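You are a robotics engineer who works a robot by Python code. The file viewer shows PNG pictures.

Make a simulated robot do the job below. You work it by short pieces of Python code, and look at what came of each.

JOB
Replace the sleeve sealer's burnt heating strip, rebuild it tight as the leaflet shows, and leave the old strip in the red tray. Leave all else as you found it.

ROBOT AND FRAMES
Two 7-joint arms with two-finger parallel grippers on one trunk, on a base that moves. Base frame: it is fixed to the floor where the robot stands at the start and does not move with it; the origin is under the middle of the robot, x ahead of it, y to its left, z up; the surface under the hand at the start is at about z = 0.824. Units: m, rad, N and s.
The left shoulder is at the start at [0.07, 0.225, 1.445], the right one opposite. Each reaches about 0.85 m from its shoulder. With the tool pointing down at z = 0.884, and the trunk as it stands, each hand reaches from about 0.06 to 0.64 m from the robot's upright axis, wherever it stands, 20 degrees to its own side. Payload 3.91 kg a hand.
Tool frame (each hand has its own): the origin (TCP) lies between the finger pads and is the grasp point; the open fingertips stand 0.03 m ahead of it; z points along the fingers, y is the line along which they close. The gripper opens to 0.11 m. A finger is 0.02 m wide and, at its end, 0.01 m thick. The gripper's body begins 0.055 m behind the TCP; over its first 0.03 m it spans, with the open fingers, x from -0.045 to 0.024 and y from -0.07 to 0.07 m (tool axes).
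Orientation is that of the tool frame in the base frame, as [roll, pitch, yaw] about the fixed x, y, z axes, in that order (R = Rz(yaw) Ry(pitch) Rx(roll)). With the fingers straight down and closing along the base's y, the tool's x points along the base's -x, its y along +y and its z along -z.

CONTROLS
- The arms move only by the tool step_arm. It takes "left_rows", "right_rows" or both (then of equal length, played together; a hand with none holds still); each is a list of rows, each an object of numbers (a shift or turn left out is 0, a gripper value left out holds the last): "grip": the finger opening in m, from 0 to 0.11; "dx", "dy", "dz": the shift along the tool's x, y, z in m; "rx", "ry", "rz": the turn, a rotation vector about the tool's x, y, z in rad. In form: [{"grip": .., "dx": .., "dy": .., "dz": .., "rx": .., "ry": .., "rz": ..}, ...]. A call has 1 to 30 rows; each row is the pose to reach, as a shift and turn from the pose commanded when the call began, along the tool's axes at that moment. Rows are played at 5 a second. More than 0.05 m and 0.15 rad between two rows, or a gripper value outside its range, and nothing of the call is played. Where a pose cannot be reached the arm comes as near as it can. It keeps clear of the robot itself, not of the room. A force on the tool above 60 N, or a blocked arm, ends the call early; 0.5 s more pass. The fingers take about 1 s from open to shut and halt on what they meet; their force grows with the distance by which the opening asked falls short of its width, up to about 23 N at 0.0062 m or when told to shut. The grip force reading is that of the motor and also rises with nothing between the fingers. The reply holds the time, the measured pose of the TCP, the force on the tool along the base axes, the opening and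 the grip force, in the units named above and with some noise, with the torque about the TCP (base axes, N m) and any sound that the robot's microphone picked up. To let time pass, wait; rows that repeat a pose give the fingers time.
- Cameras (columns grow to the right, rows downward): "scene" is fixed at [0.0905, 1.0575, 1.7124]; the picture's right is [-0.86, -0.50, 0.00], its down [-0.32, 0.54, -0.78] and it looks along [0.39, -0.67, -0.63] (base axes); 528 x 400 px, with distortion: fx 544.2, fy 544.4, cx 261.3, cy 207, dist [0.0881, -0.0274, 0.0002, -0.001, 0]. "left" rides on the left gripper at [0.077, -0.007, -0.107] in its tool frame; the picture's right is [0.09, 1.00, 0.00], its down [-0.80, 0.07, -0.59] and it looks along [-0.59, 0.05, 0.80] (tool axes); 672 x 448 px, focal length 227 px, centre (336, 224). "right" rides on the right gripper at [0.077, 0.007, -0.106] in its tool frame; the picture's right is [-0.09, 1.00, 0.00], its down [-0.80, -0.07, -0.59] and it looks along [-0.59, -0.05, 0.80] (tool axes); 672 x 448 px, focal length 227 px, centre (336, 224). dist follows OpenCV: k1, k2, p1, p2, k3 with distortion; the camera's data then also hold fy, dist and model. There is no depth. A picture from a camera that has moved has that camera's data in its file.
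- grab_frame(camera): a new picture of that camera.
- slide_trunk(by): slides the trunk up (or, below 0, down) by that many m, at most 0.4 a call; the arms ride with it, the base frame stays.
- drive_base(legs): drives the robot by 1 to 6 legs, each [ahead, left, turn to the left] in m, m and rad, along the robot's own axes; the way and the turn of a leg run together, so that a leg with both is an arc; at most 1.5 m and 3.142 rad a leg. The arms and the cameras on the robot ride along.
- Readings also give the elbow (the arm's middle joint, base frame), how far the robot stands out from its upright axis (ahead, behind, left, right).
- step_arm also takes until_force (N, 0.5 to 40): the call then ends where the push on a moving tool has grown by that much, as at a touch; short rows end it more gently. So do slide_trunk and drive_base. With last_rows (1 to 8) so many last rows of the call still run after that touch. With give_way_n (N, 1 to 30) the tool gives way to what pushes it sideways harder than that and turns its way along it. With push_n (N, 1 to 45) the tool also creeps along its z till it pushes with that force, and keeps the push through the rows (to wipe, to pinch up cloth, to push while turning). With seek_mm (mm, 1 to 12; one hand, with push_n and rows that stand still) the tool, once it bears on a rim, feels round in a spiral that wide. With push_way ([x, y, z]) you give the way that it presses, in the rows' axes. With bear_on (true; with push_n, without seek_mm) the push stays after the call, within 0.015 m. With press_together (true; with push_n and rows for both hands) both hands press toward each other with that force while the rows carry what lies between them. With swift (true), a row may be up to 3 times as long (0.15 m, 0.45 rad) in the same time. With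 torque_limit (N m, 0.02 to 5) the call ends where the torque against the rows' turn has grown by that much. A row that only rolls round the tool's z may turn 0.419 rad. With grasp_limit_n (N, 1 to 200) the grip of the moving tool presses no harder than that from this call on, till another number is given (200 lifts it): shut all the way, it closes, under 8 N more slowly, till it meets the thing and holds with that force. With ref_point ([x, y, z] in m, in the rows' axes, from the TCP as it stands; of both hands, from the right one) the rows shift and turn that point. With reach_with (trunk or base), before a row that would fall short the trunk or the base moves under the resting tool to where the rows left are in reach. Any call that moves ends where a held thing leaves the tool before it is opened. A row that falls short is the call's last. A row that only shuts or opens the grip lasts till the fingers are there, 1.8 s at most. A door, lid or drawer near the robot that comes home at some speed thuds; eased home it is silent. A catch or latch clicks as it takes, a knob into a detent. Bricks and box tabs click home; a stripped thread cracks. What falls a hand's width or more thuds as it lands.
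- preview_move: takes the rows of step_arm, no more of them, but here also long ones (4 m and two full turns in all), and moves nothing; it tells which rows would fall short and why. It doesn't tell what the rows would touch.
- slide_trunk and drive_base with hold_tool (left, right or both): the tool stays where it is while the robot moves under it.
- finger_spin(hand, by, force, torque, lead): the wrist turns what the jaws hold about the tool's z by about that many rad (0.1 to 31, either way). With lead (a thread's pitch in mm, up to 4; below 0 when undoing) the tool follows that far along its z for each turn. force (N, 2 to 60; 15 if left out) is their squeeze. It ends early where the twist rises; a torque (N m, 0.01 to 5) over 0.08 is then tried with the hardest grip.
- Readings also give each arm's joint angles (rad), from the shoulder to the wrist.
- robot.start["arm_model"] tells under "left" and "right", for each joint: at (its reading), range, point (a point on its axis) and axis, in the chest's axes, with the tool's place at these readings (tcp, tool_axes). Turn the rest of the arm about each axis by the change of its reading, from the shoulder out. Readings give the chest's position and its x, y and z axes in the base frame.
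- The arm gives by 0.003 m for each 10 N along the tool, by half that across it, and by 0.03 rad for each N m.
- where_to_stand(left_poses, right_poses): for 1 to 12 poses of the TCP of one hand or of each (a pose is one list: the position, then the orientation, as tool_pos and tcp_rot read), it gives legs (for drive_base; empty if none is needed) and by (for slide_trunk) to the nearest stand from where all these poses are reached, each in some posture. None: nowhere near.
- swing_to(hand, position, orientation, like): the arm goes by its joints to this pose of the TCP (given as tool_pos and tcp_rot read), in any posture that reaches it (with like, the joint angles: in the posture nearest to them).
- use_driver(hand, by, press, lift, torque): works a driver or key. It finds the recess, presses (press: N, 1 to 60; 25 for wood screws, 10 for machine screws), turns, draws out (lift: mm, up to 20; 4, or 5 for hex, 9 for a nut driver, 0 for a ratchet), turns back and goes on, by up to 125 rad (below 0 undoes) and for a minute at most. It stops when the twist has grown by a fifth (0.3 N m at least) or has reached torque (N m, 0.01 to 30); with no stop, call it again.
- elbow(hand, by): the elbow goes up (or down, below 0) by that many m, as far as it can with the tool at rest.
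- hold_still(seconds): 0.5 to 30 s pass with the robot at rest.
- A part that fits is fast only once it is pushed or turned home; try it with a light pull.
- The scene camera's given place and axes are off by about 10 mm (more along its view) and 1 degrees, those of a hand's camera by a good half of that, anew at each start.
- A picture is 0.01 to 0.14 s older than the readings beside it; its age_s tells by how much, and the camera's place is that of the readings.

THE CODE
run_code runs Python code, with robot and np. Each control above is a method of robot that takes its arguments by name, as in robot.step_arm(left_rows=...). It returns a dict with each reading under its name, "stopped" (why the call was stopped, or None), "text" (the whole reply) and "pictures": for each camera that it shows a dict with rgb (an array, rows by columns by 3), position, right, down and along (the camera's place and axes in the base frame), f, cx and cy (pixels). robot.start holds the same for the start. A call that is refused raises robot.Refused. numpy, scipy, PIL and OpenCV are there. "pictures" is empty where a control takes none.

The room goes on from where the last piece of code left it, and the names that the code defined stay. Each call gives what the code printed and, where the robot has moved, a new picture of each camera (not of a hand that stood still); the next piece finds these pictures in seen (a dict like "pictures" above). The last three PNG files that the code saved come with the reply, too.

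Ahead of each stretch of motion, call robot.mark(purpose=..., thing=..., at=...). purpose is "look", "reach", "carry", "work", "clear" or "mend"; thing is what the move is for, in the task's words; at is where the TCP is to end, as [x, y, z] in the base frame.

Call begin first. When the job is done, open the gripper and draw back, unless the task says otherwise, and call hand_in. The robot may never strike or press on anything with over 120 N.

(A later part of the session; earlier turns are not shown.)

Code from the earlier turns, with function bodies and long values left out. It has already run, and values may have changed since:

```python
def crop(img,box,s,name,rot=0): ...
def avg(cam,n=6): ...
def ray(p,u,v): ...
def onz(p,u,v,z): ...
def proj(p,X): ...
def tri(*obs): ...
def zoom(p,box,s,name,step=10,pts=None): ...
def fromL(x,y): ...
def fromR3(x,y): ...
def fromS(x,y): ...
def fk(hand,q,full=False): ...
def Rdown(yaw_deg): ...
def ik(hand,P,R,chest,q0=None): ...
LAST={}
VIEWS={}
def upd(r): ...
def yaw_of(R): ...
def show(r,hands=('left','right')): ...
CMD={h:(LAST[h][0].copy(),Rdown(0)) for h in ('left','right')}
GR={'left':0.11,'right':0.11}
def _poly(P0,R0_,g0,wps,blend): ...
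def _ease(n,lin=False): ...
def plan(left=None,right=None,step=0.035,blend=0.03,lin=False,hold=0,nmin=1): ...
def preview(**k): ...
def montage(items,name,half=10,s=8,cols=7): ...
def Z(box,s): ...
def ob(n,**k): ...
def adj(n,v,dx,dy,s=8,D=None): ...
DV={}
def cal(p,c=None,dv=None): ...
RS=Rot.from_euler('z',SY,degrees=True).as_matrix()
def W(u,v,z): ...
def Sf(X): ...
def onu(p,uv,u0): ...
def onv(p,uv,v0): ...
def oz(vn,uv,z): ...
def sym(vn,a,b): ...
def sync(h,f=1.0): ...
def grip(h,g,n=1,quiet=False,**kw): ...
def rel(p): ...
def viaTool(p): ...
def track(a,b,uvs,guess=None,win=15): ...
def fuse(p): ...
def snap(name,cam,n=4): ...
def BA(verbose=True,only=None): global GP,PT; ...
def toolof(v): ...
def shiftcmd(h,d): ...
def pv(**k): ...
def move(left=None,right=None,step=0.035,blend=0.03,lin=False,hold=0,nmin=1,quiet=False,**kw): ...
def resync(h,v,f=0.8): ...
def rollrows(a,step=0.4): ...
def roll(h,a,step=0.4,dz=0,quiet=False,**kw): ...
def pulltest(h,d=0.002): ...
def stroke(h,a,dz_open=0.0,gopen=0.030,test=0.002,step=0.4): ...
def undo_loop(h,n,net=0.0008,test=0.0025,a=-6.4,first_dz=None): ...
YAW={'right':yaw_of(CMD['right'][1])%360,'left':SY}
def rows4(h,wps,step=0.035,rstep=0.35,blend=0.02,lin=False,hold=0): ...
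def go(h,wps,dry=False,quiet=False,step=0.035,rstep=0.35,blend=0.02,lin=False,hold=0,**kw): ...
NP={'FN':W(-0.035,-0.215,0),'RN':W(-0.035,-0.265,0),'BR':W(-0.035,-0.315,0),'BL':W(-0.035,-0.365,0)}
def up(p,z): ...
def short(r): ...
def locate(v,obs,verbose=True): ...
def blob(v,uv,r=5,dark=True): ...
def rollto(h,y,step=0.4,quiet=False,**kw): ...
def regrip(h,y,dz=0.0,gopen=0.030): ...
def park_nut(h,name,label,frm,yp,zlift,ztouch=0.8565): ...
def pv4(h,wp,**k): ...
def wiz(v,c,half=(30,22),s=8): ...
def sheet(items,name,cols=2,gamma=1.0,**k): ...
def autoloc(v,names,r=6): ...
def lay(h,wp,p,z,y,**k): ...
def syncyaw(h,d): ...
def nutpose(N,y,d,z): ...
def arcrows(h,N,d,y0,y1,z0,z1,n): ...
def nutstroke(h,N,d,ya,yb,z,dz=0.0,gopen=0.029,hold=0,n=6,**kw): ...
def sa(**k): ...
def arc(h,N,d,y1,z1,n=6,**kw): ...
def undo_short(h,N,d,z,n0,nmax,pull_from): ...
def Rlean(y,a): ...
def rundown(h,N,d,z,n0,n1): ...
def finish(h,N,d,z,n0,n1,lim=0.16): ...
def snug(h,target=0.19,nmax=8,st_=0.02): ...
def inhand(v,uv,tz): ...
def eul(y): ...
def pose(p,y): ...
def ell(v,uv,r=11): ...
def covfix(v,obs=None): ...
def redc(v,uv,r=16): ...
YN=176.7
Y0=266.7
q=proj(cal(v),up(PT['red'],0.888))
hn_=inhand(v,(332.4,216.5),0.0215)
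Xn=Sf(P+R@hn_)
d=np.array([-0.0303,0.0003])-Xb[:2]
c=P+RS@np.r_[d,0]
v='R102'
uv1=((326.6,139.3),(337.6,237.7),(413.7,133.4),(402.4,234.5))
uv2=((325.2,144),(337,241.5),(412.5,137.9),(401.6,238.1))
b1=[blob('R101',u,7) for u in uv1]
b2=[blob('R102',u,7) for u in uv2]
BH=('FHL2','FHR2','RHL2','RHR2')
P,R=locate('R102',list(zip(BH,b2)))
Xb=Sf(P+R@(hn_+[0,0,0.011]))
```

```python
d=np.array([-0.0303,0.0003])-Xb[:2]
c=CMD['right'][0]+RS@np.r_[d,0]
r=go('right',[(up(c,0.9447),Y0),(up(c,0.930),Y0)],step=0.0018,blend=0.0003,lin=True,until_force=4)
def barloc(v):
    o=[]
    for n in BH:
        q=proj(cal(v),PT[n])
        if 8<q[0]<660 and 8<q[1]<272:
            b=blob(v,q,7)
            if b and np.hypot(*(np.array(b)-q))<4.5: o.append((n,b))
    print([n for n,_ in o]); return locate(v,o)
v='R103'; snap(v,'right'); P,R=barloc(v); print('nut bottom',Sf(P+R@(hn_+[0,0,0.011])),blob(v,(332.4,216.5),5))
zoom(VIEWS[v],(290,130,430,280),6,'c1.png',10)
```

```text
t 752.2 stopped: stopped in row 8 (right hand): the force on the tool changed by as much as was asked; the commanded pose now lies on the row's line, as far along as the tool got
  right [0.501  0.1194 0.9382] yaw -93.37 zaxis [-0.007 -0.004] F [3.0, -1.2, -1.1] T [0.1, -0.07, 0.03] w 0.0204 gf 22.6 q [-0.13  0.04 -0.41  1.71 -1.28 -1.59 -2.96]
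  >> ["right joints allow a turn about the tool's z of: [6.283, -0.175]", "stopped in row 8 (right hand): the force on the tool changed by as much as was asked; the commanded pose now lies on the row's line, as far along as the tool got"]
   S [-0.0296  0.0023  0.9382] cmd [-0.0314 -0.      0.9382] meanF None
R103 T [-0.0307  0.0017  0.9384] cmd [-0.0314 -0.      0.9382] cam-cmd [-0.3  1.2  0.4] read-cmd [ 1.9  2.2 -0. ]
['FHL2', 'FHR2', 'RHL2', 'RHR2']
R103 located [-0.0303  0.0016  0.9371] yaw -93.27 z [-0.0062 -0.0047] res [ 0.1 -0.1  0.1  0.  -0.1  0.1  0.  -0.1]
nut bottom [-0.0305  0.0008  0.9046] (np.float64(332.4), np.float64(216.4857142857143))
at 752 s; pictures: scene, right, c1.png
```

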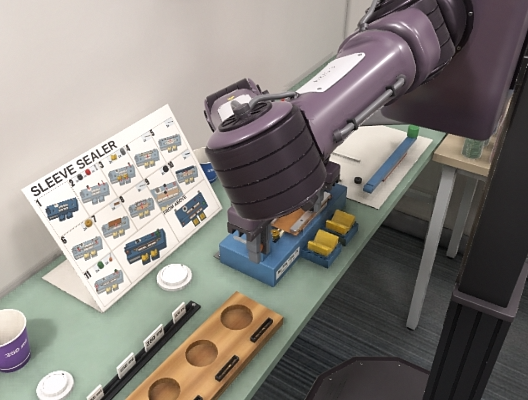

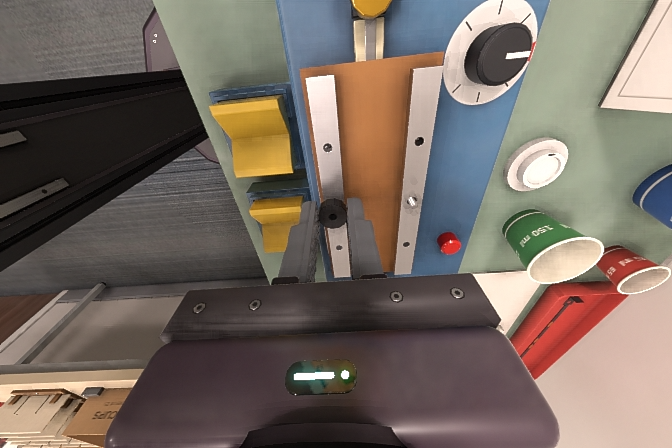

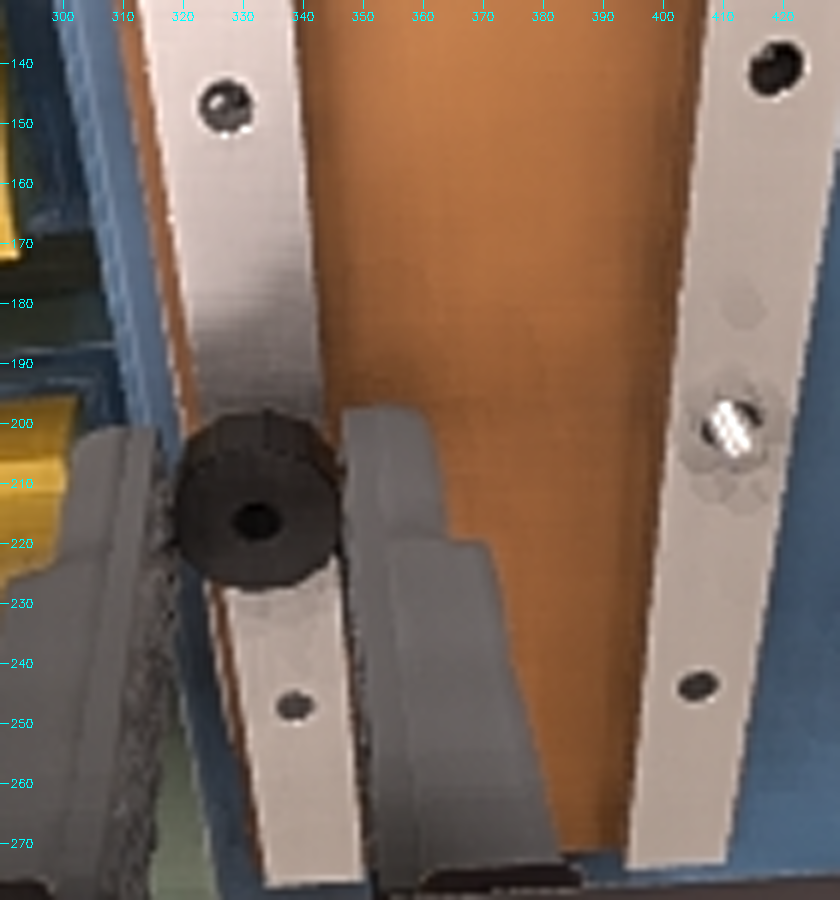

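```python
def screw(h,y1,dz=0.0,off=(0,0,0),step=0.4,**kw):
    """roll to yaw y1 while sinking dz; off: base-frame offset taken in the first rows"""
    a=-np.radians(y1-YAW[h]); rr=rollrows(a,step); P0,R0_=CMD[h]; rows=[]
    for i,w in enumerate(rr):
        d=R0_.T@(np.array(off)*min(1,(i+1)/2)+np.array([0,0,dz])*w['rz']/a)
        rows.append(dict(dx=float(d[0]),dy=float(d[1]),dz=float(d[2]),rz=float(w['rz'])))
    t=robot.preview_move(**{h+'_rows':rows})['text']
    if 'every' not in t: print('PREVIEW',t); raise RuntimeError('short')
    if step>0.149: kw['swift']=True
    r=upd(robot.step_arm(**{h+'_rows':rows},**kw)); y=y1
    if r['stopped'] or short(r):
        import re; mm=re.search(r'row (\d+)',r['stopped'] or r['text'].split('reach')[-1]); g=YAW[h]-np.degrees(rows[min(int(mm.group(1)),len(rows))-1]['rz']) if mm else y1
        m=yaw_of(LAST[h][1]); y=m+360*round((g-m)/360); print('  ended:',r['stopped'],short(r))
        CMD[h]=(LAST[h][0].copy(),Rdown(y))
    else: CMD[h]=(P0+np.array(off)+[0,0,dz],Rdown(y))
    YAW[h]=y
    print('  ->%.1f'%y,'S',Sf(LAST[h][0]),'F',r[h+'_ft_force'],'T',r[h+'_torque'],'w',r[h+'_grip_width'],'q',np.round(r[h+'_joint angles'],2),[l for l in r['text'].split('\n') if 'sound' in l or 'hear' in l])
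    return r
robot.mark(purpose='work',thing='front black nut',at=list(map(float,W(-0.0303,0.0003,0.933))))
r=screw('right',-93.3,dz=-0.0008,off=(0.0008,-0.0002,-0.0012),torque_limit=0.2)
v='R104'; snap(v,'right'); P,R=barloc(v); b=blob(v,(332.4,216.5),5); print(b,[oz(v,b,z) for z in (0.913,0.915,0.917)])
zoom(VIEWS[v],(290,130,430,280),6,'c1.png',10)
```

```text
  ->-93.3 S [-0.0298  0.0014  0.9375] F [-1.0, -1.4, -1.3] T [0.03, -0.01, -0.01] w 0.0204 q [-0.09  0.13 -0.91  1.72  1.19 -1.58  1.36] []
R104 T [-0.0305  0.0013  0.937 ] cmd [-0.0306 -0.0002  0.9362] cam-cmd [-0.5  1.3  0.2] read-cmd [0.8 1.5 1.3]
['FHL2', 'FHR2', 'RHL2', 'RHR2']
R104 located [-0.0303  0.0014  0.9368] yaw -93.68 z [-0.0049 -0.0076] res [ 0.  -0.1  0.1  0.1 -0.   0.1 -0.  -0.1]
(np.float64(332.42857142857144), np.float64(216.0)) [array([-0.0306, -0.0005,  0.913 ]), array([-0.0304,  0.0008,  0.915 ]), array([-0.0303,  0.0022,  0.917 ])]
at 756 s; pictures: scene, c1.png
```

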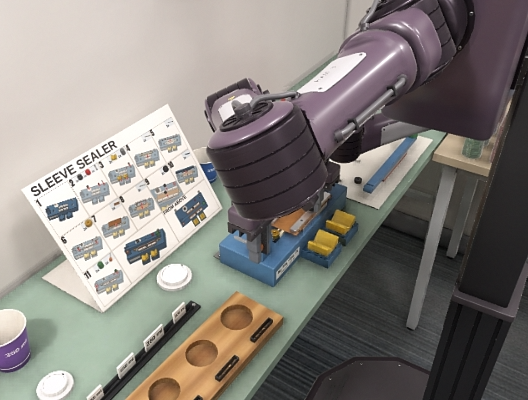

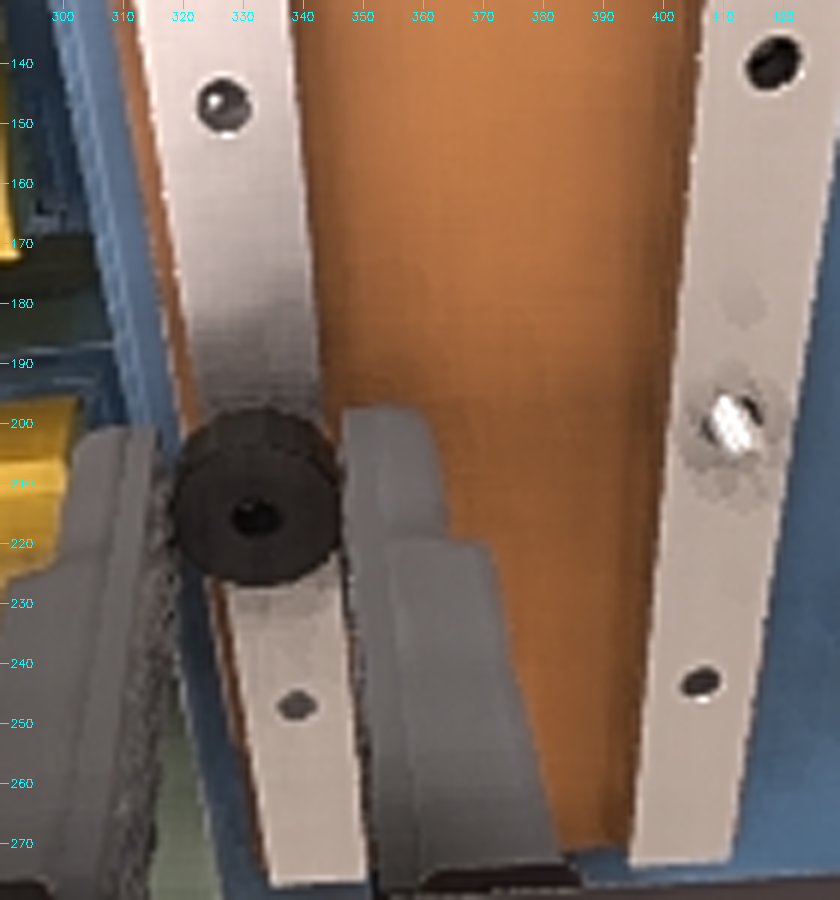

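```python
tot=2*np.pi
for k in range(2):
    regrip('right',Y0,dz=(-0.0012 if k==0 else 0.0))
    r=screw('right',-130,dz=-0.0009,torque_limit=0.2); tot+=np.radians(Y0-YAW['right'])
    if r['stopped'] or short(r): break
print('total',tot)
v='R105'; snap(v,'right'); P,R=barloc(v); b=blob(v,(332.4,216.5),5); print(b,[oz(v,b,z) for z in (0.911,0.913,0.915)])
zoom(VIEWS[v],(270,130,430,280),6,'c1.png',10)
```

```text
regrip w 0.0205 F [-1.5, 2.6, -0.3] S [-0.0295  0.0019  0.9353]
  ->-130.0 S [-0.0285  0.0015  0.9354] F [0.6, 1.8, 0.6] T [0.07, 0.12, 0.03] w 0.0205 q [-0.11  0.11 -0.88  1.72  1.2  -1.56  1.97] []
regrip w 0.0207 F [-1.1, -0.5, -0.1] S [-0.0297  0.0014  0.9357]
  ->-130.0 S [-0.0297  0.0017  0.9342] F [-0.3, 1.5, -1.1] T [0.11, 0.11, -0.02] w 0.0206 q [-0.1   0.1  -0.88  1.71  1.23 -1.56  1.94] []
total 20.1306275925026
R105 T [-0.0302  0.0014  0.934 ] cmd [-0.0306 -0.0002  0.9332] cam-cmd [0.  1.3 0.5] read-cmd [1.  1.8 1. ]
['FHL2', 'RHL2', 'RHR2']
R105 located [-0.0301  0.001   0.934 ] yaw -130.29 z [-0.0043 -0.0044] res [-0.   0.1 -0.   0.1  0.1 -0.2]
(np.float64(330.8888888888889), np.float64(217.72222222222223)) [array([-0.0329, -0.0004,  0.911 ]), array([-0.0319,  0.0006,  0.913 ]), array([-0.031 ,  0.0016,  0.915 ])]
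at 776 s; pictures: scene, right, c1.png
```

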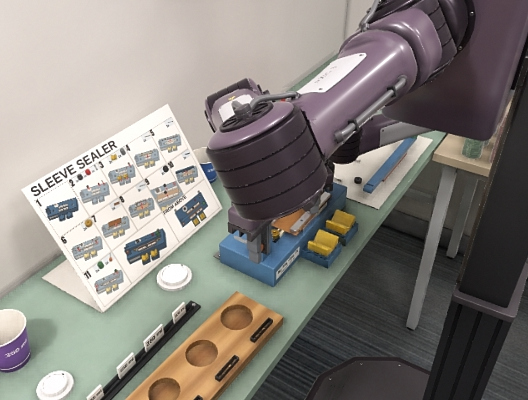

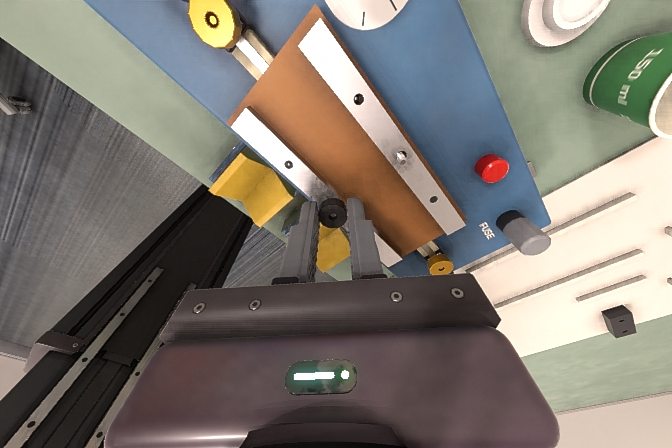

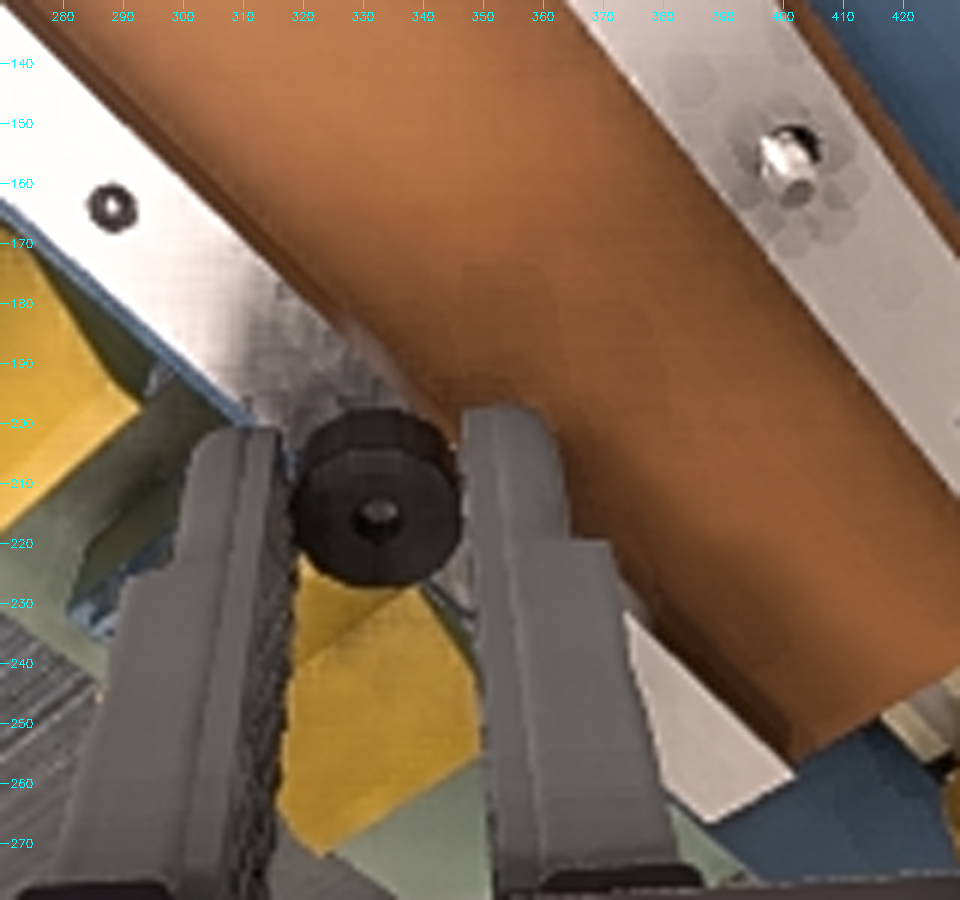

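```python
regrip('right',Y0,dz=-0.0003)
r=screw('right',Y0-235,dz=-0.0005,torque_limit=0.16)
if not r['stopped']:
    r=screw('right',-132,dz=-0.0003,step=0.1,torque_limit=0.16)
tot+=np.radians(Y0-YAW['right']); print('total',tot)
show(r,['right'])
```

```text
regrip w 0.0209 F [-2.9, -0.4, 0.5] S [-0.0311  0.0016  0.9349]
  ->31.7 S [-0.0304  0.0016  0.9331] F [-1.3, -1.0, 0.1] T [-0.01, -0.04, 0.01] w 0.0209 q [-0.19  0.18 -0.78  1.8   0.55 -1.55 -0.3 ] []
  ended: stopped in row 29 (right hand): the torque grew by the amount asked; the commanded pose is now the measured one False
  ->-125.2 S [-0.0302  0.0021  0.933 ] F [2.2, 1.1, -0.2] T [0.06, -0.03, -0.16] w 0.0205 q [-0.1   0.11 -0.89  1.71  1.22 -1.55  1.86] []
total 26.97000699055851
t 792.9 stopped: stopped in row 29 (right hand): the torque grew by the amount asked; the commanded pose is now the measured one
  right [0.5004 0.1192 0.933 ] yaw -125.17 zaxis [-0.001 -0.004] F [2.2, 1.1, -0.2] T [0.06, -0.03, -0.16] w 0.0205 gf 22.9 q [-0.1   0.11 -0.89  1.71  1.22 -1.55  1.86]
  >> ["right joints allow a turn about the tool's z of: [1.222, -6.283]", 'stopped in row 29 (right hand): the torque grew by the amount asked; the commanded pose is now the measured one']
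at 793 s; pictures: scene, right
```

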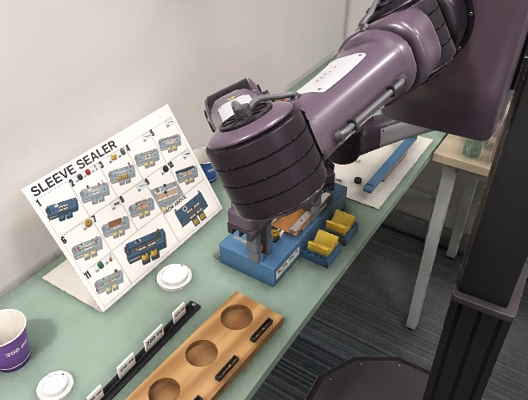

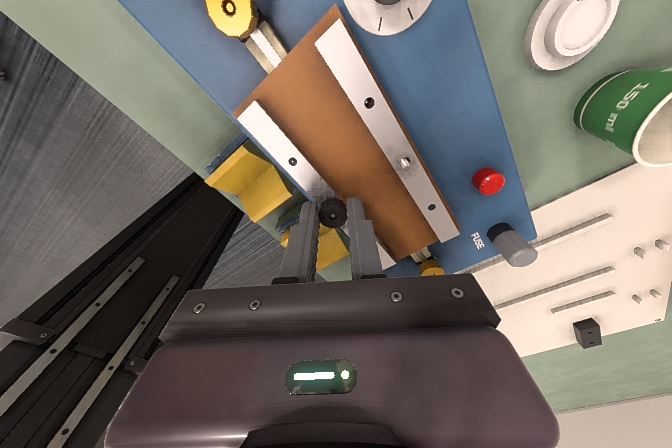

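```python
print(snug('right',target=0.19,nmax=8))
v='R106'; snap(v,'right'); P,R=barloc(v); zoom(VIEWS[v],(300,185,365,245),14,'c1.png',5); print([oz(v,(332.4,215.8),z) for z in (0.910,0.912)])
```

```text
snug 0 [0.06, -0.1, 0.18] yaw -125.68 cmd -126.31 [3.6, 0.7, -5.0] 0.0205 []
  snug 1 [0.02, -0.15, 0.18] yaw -126.71 cmd -127.46 [4.2, 1.0, -5.9] 0.0205 []
  snug 2 [0.03, -0.12, 0.15] yaw -127.97 cmd -128.61 [3.1, 1.9, -6.3] 0.0205 []
  snug 3 [0.02, -0.12, 0.19] yaw -129.46 cmd -129.75 [2.1, -0.7, -4.9] 0.0205 []
True
R106 T [-0.0302  0.0014  0.9334] cmd [-0.0302  0.0021  0.933 ] cam-cmd [ 0.  -1.2  0.5] read-cmd [-0.1 -0.1  0.2]
['FHL2', 'RHL2', 'RHR2']
R106 located [-0.0302  0.001   0.9337] yaw -129.32 z [ 0.0009 -0.0072] res [-0.   0.2 -0.1  0.1  0.2 -0.3]
[array([-0.0313, -0.0003,  0.91  ]), array([-0.0304,  0.0007,  0.912 ])]
at 795 s; pictures: scene, right, c1.png
```

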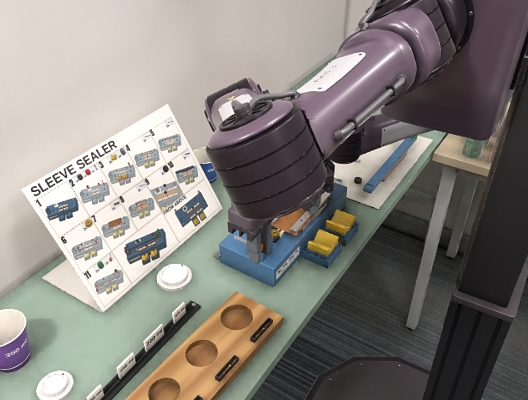

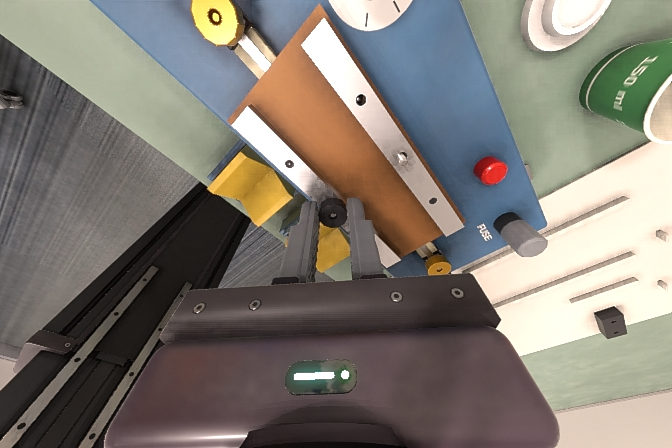

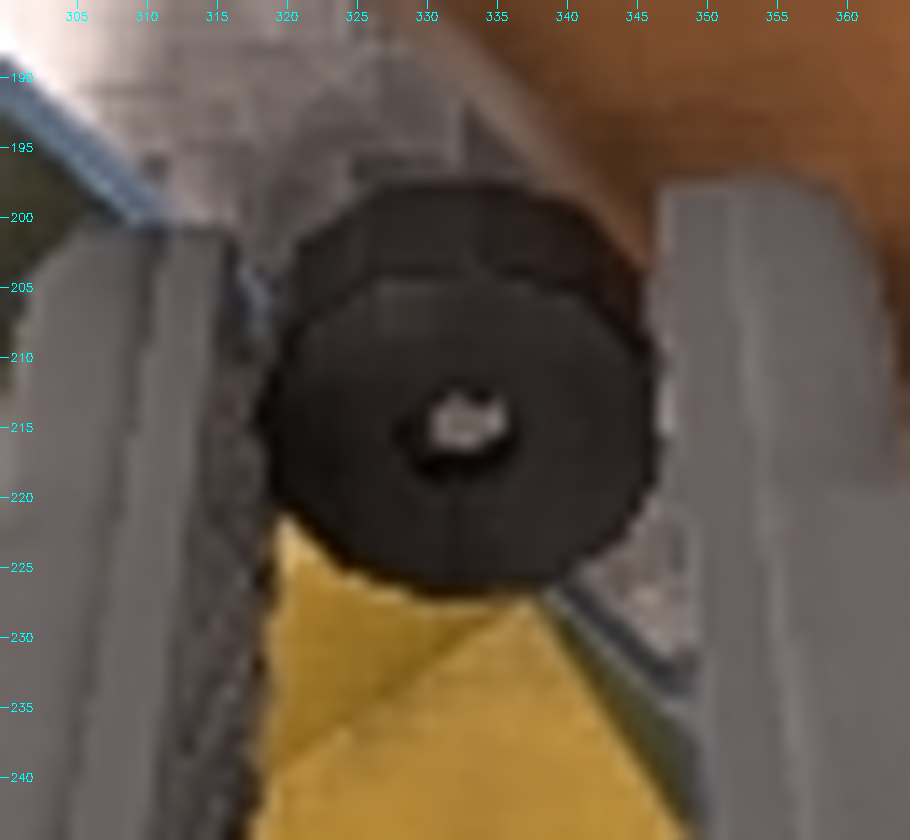

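```python
robot.mark(purpose='clear',thing='front black nut',at=list(map(float,up(CMD['right'][0],0.955))))
r=grip('right',0.030,quiet=True)
CMD['right']=(0.5*(CMD['right'][0]+LAST['right'][0]),CMD['right'][1])
p0=CMD['right'][0].copy(); y0=YAW['right']; pn=up(NP['RN'],0.8575); print(Sf(pn))
robot.mark(purpose='reach',thing='second black nut',at=list(map(float,pn)))
wp=[(up(p0,0.955),y0+5,0.030),(W(-0.025,-0.1,0.958),y0+150),(up(pn,0.945),YN-30),(up(pn,0.915),YN),(up(pn,0.885),YN)]
print(pv4('right',wp))
r=go('right',wp)
if r is not None:
    snap('R107','right'); zoom(VIEWS['R107'],(280,140,400,260),6,'c1.png',10,pts=[proj(cal('R107'),up(NP['RN'],0.837))])
```

```text
[-0.0323 -0.2631  0.8575]
20 right hand would fall short: row 17, 18, 19, 20 (row 17: the arm would meet the robot's body; short by 0.012 m and 0.244 rad; another posture of the a
20 right hand would fall short: row 17, 18, 19, 20 (row 17: the arm would meet the robot's body; short by 0.012 m and 0.244 rad; another posture of the arm reaches the last pose; with reach_with the robot looks for a place from which the rows are in reach)
at 797 s; pictures: scene, right
```

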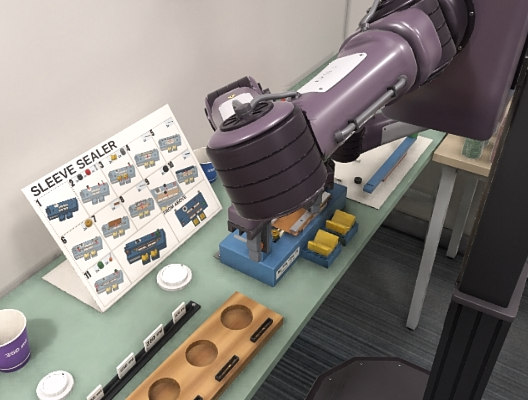

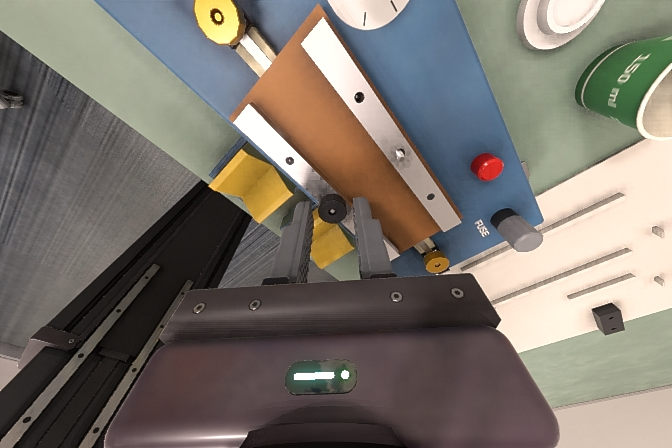

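```python
hn=W(0.030,0.0,0.936)
def trial(YN,mid):
    A=[(up(p0,0.955),y0+5,0.030)]+mid(YN)+[(up(pn,0.915),YN),(up(pn,0.885),YN)]
    B=[(pn,YN),(up(pn,0.925),YN),(W(-0.01,-0.17,0.957),YN+(Y0-YN)*0.3),(W(0.028,-0.03,0.962),Y0-10),(up(hn,0.961),Y0),(up(hn,0.937),Y0)]
    rows,_=rows4('right',A+B,step=0.05,rstep=0.6); return A,pv4('right',A)[:60],str(len(rows))+robot.preview_move(right_rows=rows)['text'][:110]
mids={'orig':lambda Y:[(W(-0.025,-0.1,0.958),y0+(Y-y0)*0.5),(up(pn,0.945),Y-30)],
      'early':lambda Y:[(W(-0.02,-0.07,0.958),y0+(Y-y0)*0.8),(up(pn,0.945),Y)],
      'out':lambda Y:[(W(0.01,-0.1,0.958),y0+(Y-y0)*0.5),(up(pn,0.945),Y-10)]}
for Y in (176.7,146.7,116.7,86.7):
    for k,m in mids.items():
        try: print(Y,k,trial(Y,m)[1:])
        except AssertionError as e: print(Y,k,'too long',e)
```

```text
176.7 orig ('20 right hand would fall short: row 17, 18, 19, 20 (row 17: ', "21right hand would fall short: row 10, 19 (row 10: the arm would meet the robot's body; short by 0.007 m and 0.0")
176.7 early ('23 right hand would fall short: row 19 (row 19: the arm woul', "23right hand would fall short: row 21 (row 21: the arm would meet the robot's body; short by 0.02 m and 0.122 ra")
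176.7 out ('20 every row is in reach', "21right hand would fall short: row 10, 19 (row 10: the arm would meet the robot's body; short by 0.006 m and 0.0")
146.7 orig ('18 right hand would fall short: row 15, 16, 17, 18 (row 15: ', "20right hand would fall short: row 18 (row 18: the arm would meet the robot's body; short by 0.019 m and 0.14 ra")
146.7 early ('22 right hand would fall short: row 18 (row 18: the arm woul', "22right hand would fall short: row 20 (row 20: the arm would meet the robot's body; short by 0.015 m and 0.105 r")
146.7 out ('19 every row is in reach', "20right hand would fall short: row 18 (row 18: the arm would meet the robot's body; short by 0.019 m and 0.122 r")
116.7 orig ('17 right hand would fall short: row 13, 15, 16, 17 (row 13: ', "19right hand would fall short: row 17 (row 17: the arm would meet the robot's body; short by 0.014 m and 0.105 r")
116.7 early ('21 right hand would fall short: row 17 (row 17: the arm woul', "22right hand would fall short: row 11, 20 (row 11: the arm would meet the robot's body; short by 0.006 m and 0.0")
116.7 out ('17 every row is in reach', "19right hand would fall short: row 17 (row 17: the arm would meet the robot's body; short by 0.016 m and 0.122 r")
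86.7 orig ('16 right hand would fall short: row 12, 14, 15, 16 (row 12: ', "19right hand would fall short: row 17 (row 17: the arm would meet the robot's body; short by 0.012 m and 0.105 r")
86.7 early ('19 every row is in reach', "21right hand would fall short: row 10, 19 (row 10: the arm would meet the robot's body; short by 0.006 m and 0.0")
86.7 out ('16 every row is in reach', "19right hand would fall short: row 8, 17 (row 8: the arm would meet the robot's body; short by 0.008 m and 0.07 ")
at 797 s; pictures: scene
```

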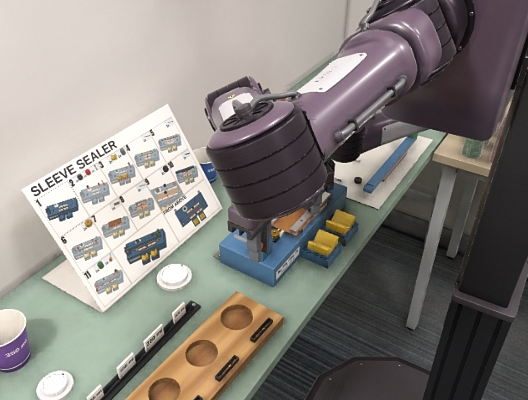

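```python
YN=146.7
A=trial(YN,mids['out'])[0]
r=go('right',A)
if r is not None:
    snap('R107','right'); zoom(VIEWS['R107'],(280,140,400,260),6,'c1.png',10,pts=[proj(cal('R107'),up(NP['RN'],0.837))])
```

```text
t 800.9 stopped: None
  right [ 0.4889 -0.1199  0.9474] yaw 115.89 zaxis [-0.006 -0.005] F [-0.1, -0.6, -0.6] T [-0.01, 0.0, -0.01] w 0.0296 gf 0.1 q [-0.42 -0.16  0.42  1.99 -0.87 -1.54 -1.61]
  >> ["right hand out of reach, approached as far as the arm can: row 15 (row 15: the arm would meet the robot's body; short by 0.013 m and 0.157 rad)", "right joints allow a turn about the tool's z of: [6.283, -1.745]"]
   S [-0.0279 -0.2373  0.9474] cmd [-0.0323 -0.2631  0.885 ] meanF None
R107 T [-0.0276 -0.2376  0.9474] cmd [-0.0323 -0.2631  0.885 ] cam-cmd [ 6.3 24.8 62.5] read-cmd [ 5.8 25.5 62.4]
at 801 s; pictures: scene, right, c1.png
```

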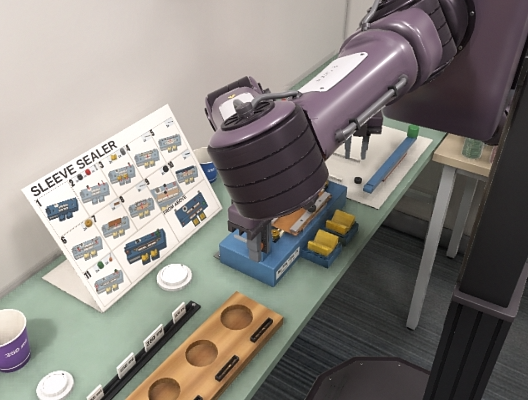

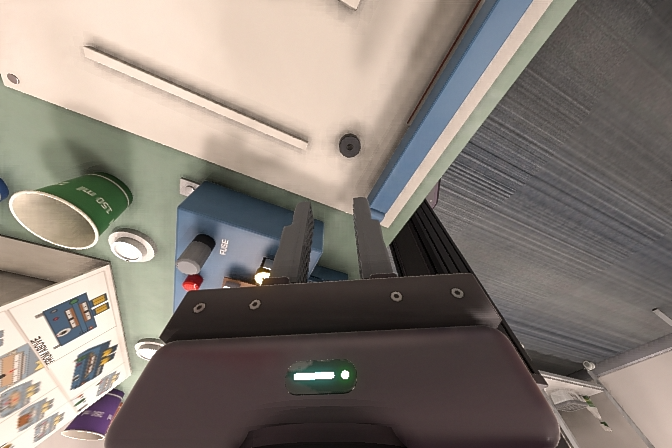

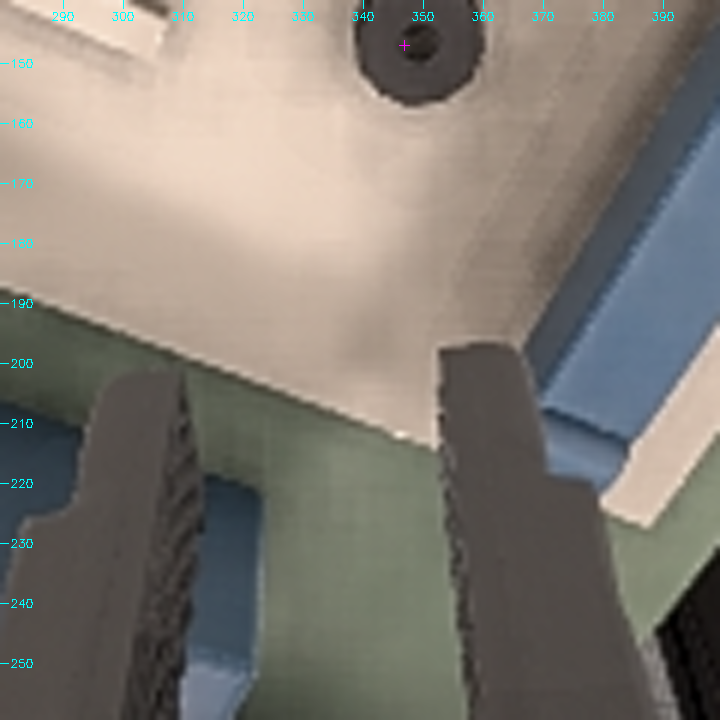

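```python
YAW['right']=yaw_of(LAST['right'][1]); CMD['right']=(toolof('R107')[0].copy(),Rdown(YAW['right'])); GR['right']=0.030
p0=CMD['right'][0].copy(); y0=YAW['right']; print(y0,oz('R107',(349.3,146.6),0.837))
for Y in (116,130,146.7,176.7):
    for nm,A in (('direct',[(up(pn,0.90),Y),(up(pn,0.885),Y)]),('sink',[(W(-0.028,-0.25,0.915),y0),(up(pn,0.895),Y),(up(pn,0.885),Y)])):
        B=[(pn,Y),(up(pn,0.92),Y),(W(0.0,-0.18,0.95),Y+(250-Y)*0.4),(W(0.028,-0.03,0.956),240),(up(hn,0.955),250),(up(hn,0.937),250)]
        rows,_=rows4('right',A+B,step=0.035,rstep=0.35); print(Y,nm,pv4('right',A)[:70],'|',len(rows),robot.preview_move(right_rows=rows)['text'][:130])
```

```text
115.88515265470956 [-0.0341 -0.2645  0.837 ]
116 direct 2 every row is in reach | 16 every row is in reach
116 sink 2 every row is in reach | 16 every row is in reach
130 direct 2 every row is in reach | 16 every row is in reach
130 sink 2 every row is in reach | 16 every row is in reach
146.7 direct 2 every row is in reach | 16 every row is in reach
146.7 sink 4 every row is in reach | 17 every row is in reach
176.7 direct 6 every row is in reach | 17 every row is in reach
176.7 sink 8 every row is in reach | 18 every row is in reach
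at 801 s; pictures: scene
```

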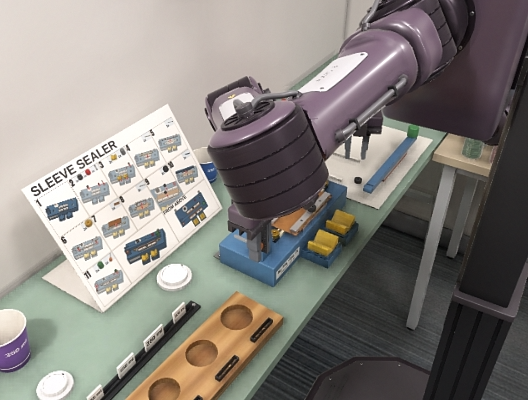

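```python
YN=146.7; pn=W(-0.033,-0.2637,0.8575)
r=go('right',[(W(-0.029,-0.252,0.915),y0+8),(up(pn,0.897),YN),(up(pn,0.883),YN)],step=0.02,rstep=0.2)
if r is not None:
    snap('R108','right'); zoom(VIEWS['R108'],(280,140,400,260),6,'c1.png',10,pts=[proj(cal('R108'),up(pn,0.837))])
```

```text
t 803.6 stopped: None
  right [ 0.4854 -0.1439  0.8841] yaw 146.54 zaxis [-0.003 -0.004] F [-0.3, -0.3, -0.4] T [-0.01, 0.0, 0.0] w 0.0296 gf 0.1 q [-0.43  0.16  0.28  1.75 -0.93 -1.25 -1.85]
  >> ["right joints allow a turn about the tool's z of: [2.094, -2.094]"]
   S [-0.03   -0.2614  0.8841] cmd [-0.033  -0.2637  0.883 ] meanF None
R108 T [-0.0308 -0.2617  0.884 ] cmd [-0.033  -0.2637  0.883 ] cam-cmd [1.6 1.6 0.9] read-cmd [3.1 2.1 1.1]
at 804 s; pictures: scene, right, c1.png
```

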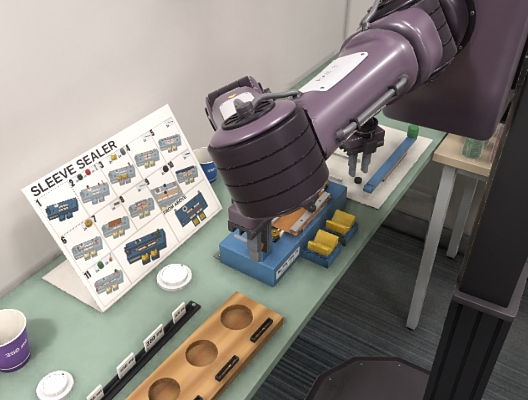

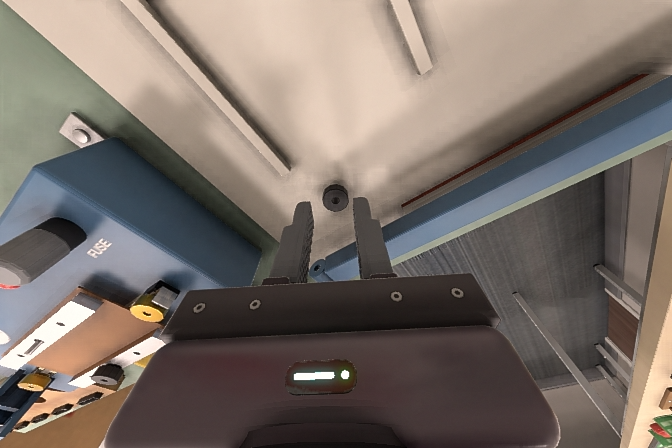

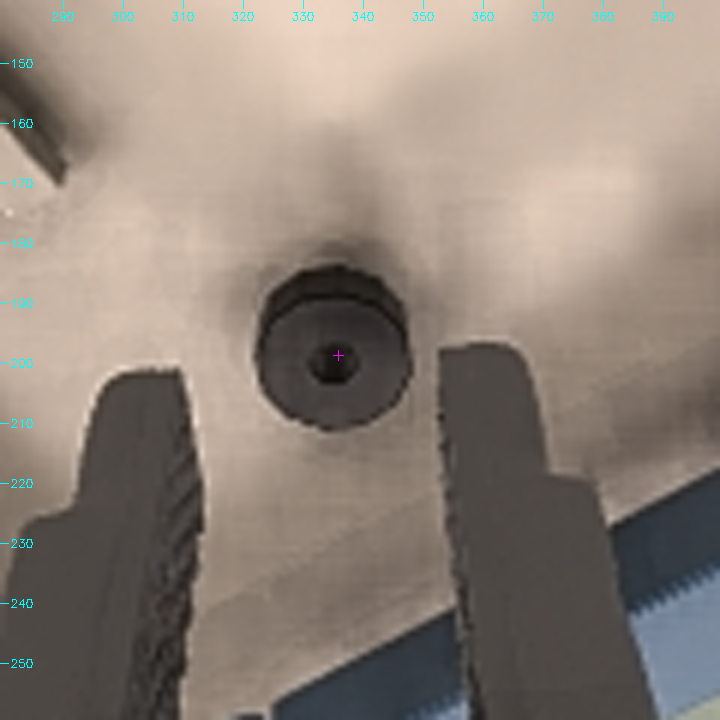

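```python
X=oz('R108',(335.1,200.0),0.8375); print(X)
resync('right','R108',0.9)
tp=W(X[0],X[1],0.8578)
r=go('right',[(up(tp,0.872),YN),(tp,YN)],step=0.011,blend=0.005,until_force=5)
snap('R109','right'); zoom(VIEWS['R109'],(280,160,400,280),6,'c1.png',10,pts=[(332.4,216.5)])
```

```text
[-0.0333 -0.2626  0.8375]
t 805.1 stopped: None
  right [ 0.4824 -0.1463  0.8574] yaw 146.54 zaxis [-0.003 -0.004] F [-0.3, 0.0, -0.9] T [-0.02, -0.01, -0.03] w 0.0296 gf 0.0 q [-0.43  0.24  0.19  1.68 -0.81 -1.16 -1.86]
  >> ["right joints allow a turn about the tool's z of: [1.92, -2.094]"]
   S [-0.0329 -0.264   0.8574] cmd [-0.0333 -0.2626  0.8578] meanF None
R109 T [-0.0329 -0.2642  0.8572] cmd [-0.0333 -0.2626  0.8578] cam-cmd [ 0.3 -1.7 -0.7] read-cmd [ 0.3 -1.4 -0.4]
at 805 s; pictures: scene, right, c1.png
```

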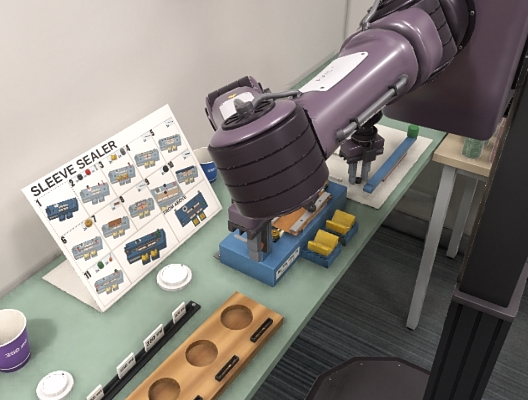

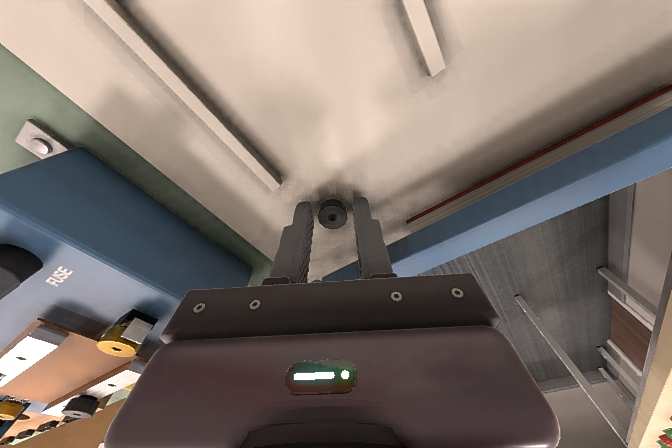

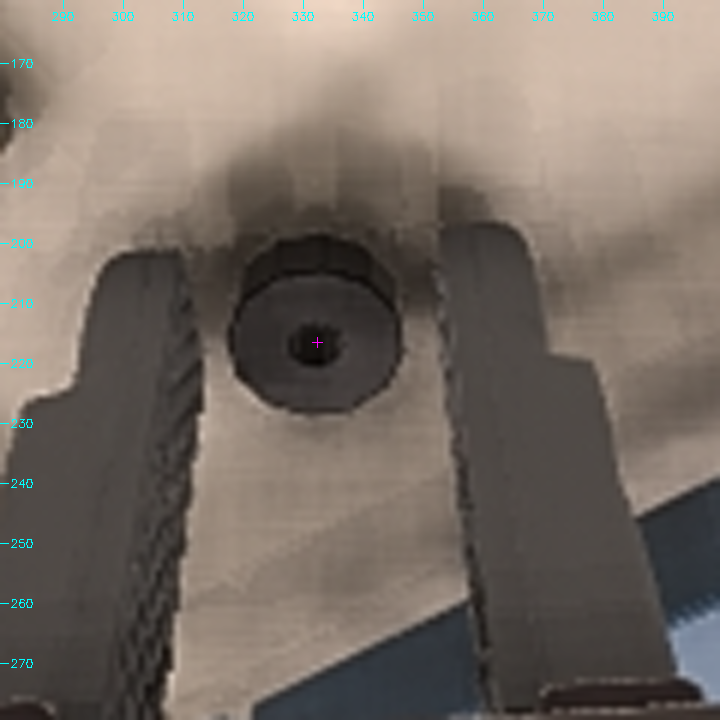

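```python
r=grip('right',0.0)
resync('right','R109',0.7)
Y1=252.0
def fix_short(h,r):
    if short(r):
        m=yaw_of(LAST[h][1]); YAW[h]=m+360*round((YAW[h]-m)/360); CMD[h]=(LAST[h][0].copy(),Rdown(YAW[h])); print('FELL SHORT; yaw',YAW[h]); return True
    return False
if 0.018<LAST['right_g']<0.024:
    robot.mark(purpose='carry',thing='second black nut',at=list(map(float,hn)))
    p0=CMD['right'][0].copy()
    wp=[(up(p0,0.92),YN+10),(W(-0.005,-0.18,0.951),YN+45),(W(0.028,-0.03,0.956),Y1-12),(up(hn,0.955),Y1),(up(hn,0.949),Y1)]
    print(pv4('right',wp,step=0.03))
    r=go('right',wp,step=0.03,blend=0.02)
    if r is not None:
        fix_short('right',r)
        v='R110'; snap(v,'right'); P,R=barloc(v); zoom(VIEWS[v],(230,130,390,280),6,'c1.png',10,pts=[proj(cal(v),up(PT['SR'],z)) for z in (0.8997,0.910)])
```

```text
t 805.9 stopped: None
  right [ 0.4824 -0.1458  0.8572] yaw 146.54 zaxis [-0.004 -0.003] F [1.0, 0.5, -0.6] T [0.04, 0.01, 0.01] w 0.0208 gf 23.5 q [-0.43  0.24  0.18  1.68 -0.81 -1.16 -1.86]
  >> ["right joints allow a turn about the tool's z of: [1.92, -2.094]"]
15 every row is in reach
t 809.5 stopped: None
  right [0.561  0.1141 0.9492] yaw -108.04 zaxis [-0.002 -0.004] F [0.6, 0.1, 0.2] T [-0.05, 0.01, 0.02] w 0.0208 gf 23.1 q [-0.01 -0.07 -0.27  1.58 -1.32 -1.65 -2.81]
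  >> ["right joints allow a turn about the tool's z of: [6.283, -0.175]"]
   S [0.0306 0.0005 0.9492] cmd [0.03  0.    0.949] meanF None
R110 T [0.0304 0.0006 0.949 ] cmd [0.03  0.    0.949] cam-cmd [ 0.2  0.7 -0.2] read-cmd [0.6 0.4 0.2]
['FHL2', 'RHL2', 'RHR2']
R110 located [0.0298 0.0003 0.9465] yaw -107.71 z [-0.0023 -0.0001] res [-0.9  0.8 -0.1  1.   1.2 -2.3]
at 809 s; pictures: scene, right, c1.png
```

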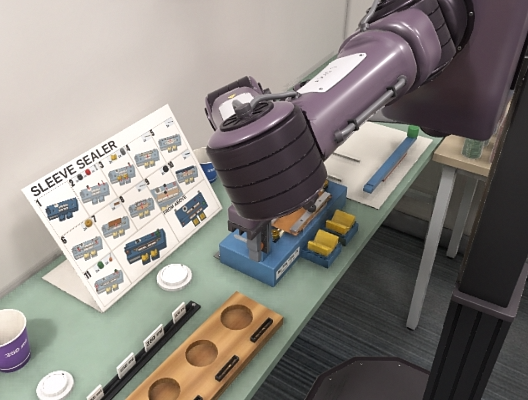

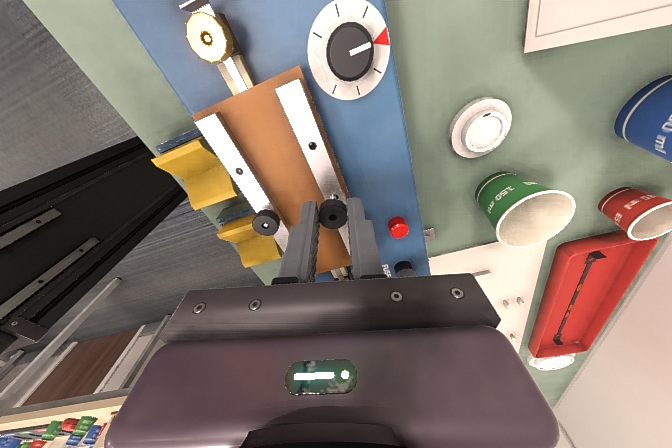

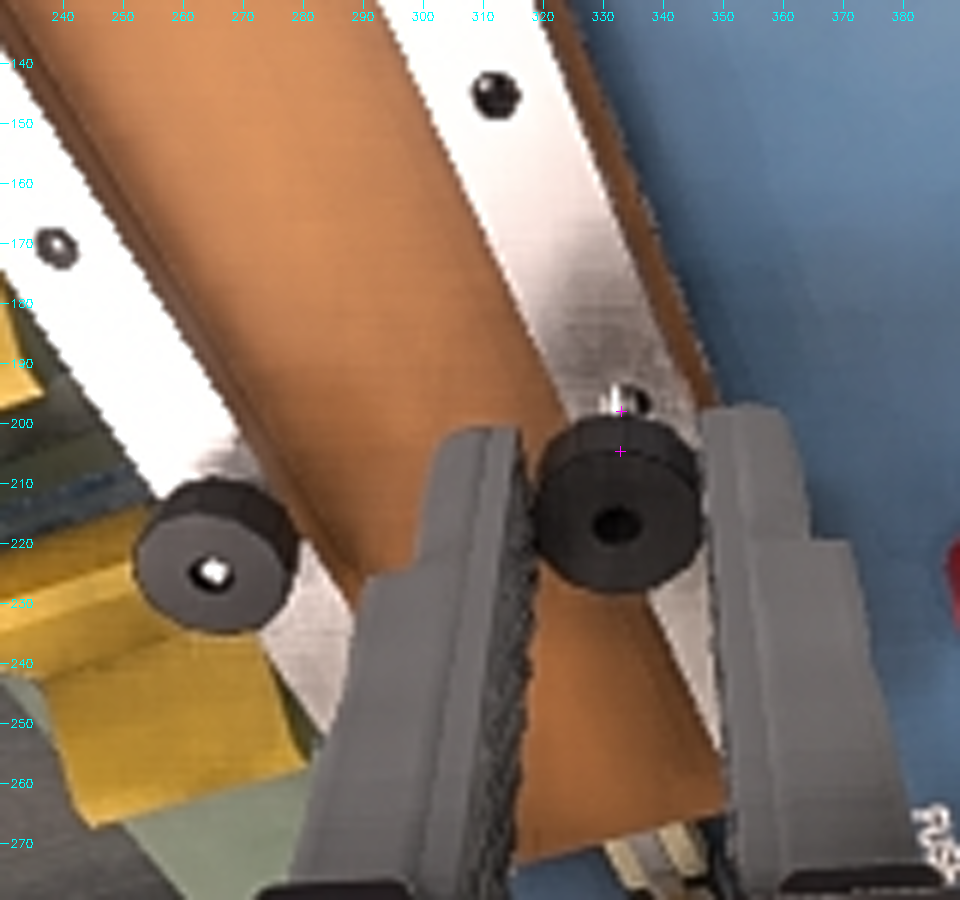

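```python
def loc2(v,extra=[]):
    o=[]
    for n in ('FHL2','RHL2'):
        q=proj(cal(v),PT[n]); o.append((n,blob(v,q,7)))
    q=proj(cal(v),up(PT['red'],0.888)); o.append((up(PT['red'],0.888),redc(v,q)+[0.25,0.85]))
    q=proj(cal(v),up(PT['SF'],0.9105)); b=blob(v,q,5,dark=False); o.append((up(PT['SF'],0.9105),b))
    print([np.round(x[1],1).tolist() for x in o]); return locate(v,o+extra)
DV.pop('R110',None)
print(proj(cal('R110'),up(PT['tL'],0.902)),blob('R110',(207.5,38),7))
P,R=loc2('R110',[(up(PT['tL'],0.902),(207.3,38.2))])
hn2=inhand('R110',(332.2,216.9),0.0203); Xb=Sf(P+R@(hn2+[0,0,0.011])); print(hn2,'nut bottom',Xb,'cmd',Sf(CMD['right'][0]))
zoom(VIEWS['R110'],(185,15,230,60),14,'c1.png',5,pts=[proj(cal('R110'),up(PT['tL'],0.902))])
```

```text
[206.342   39.3765] (np.float64(205.96825396825398), np.float64(37.904761904761905))
[[239.0, 170.9], [312.2, 145.5], [397.9, 228.0], [265.3, 224.6]]
R110 located [0.0297 0.0004 0.9486] yaw -107.91 z [-0.0017 -0.0029] res [ 0.1 -0.   0.   0.1 -0.1 -0.3  0.2  0.1 -0.2  0. ]
[-0.0002 -0.0002  0.0203] nut bottom [0.0294 0.0002 0.9173] cmd [0.03  0.    0.949]
at 809 s; pictures: c1.png
```

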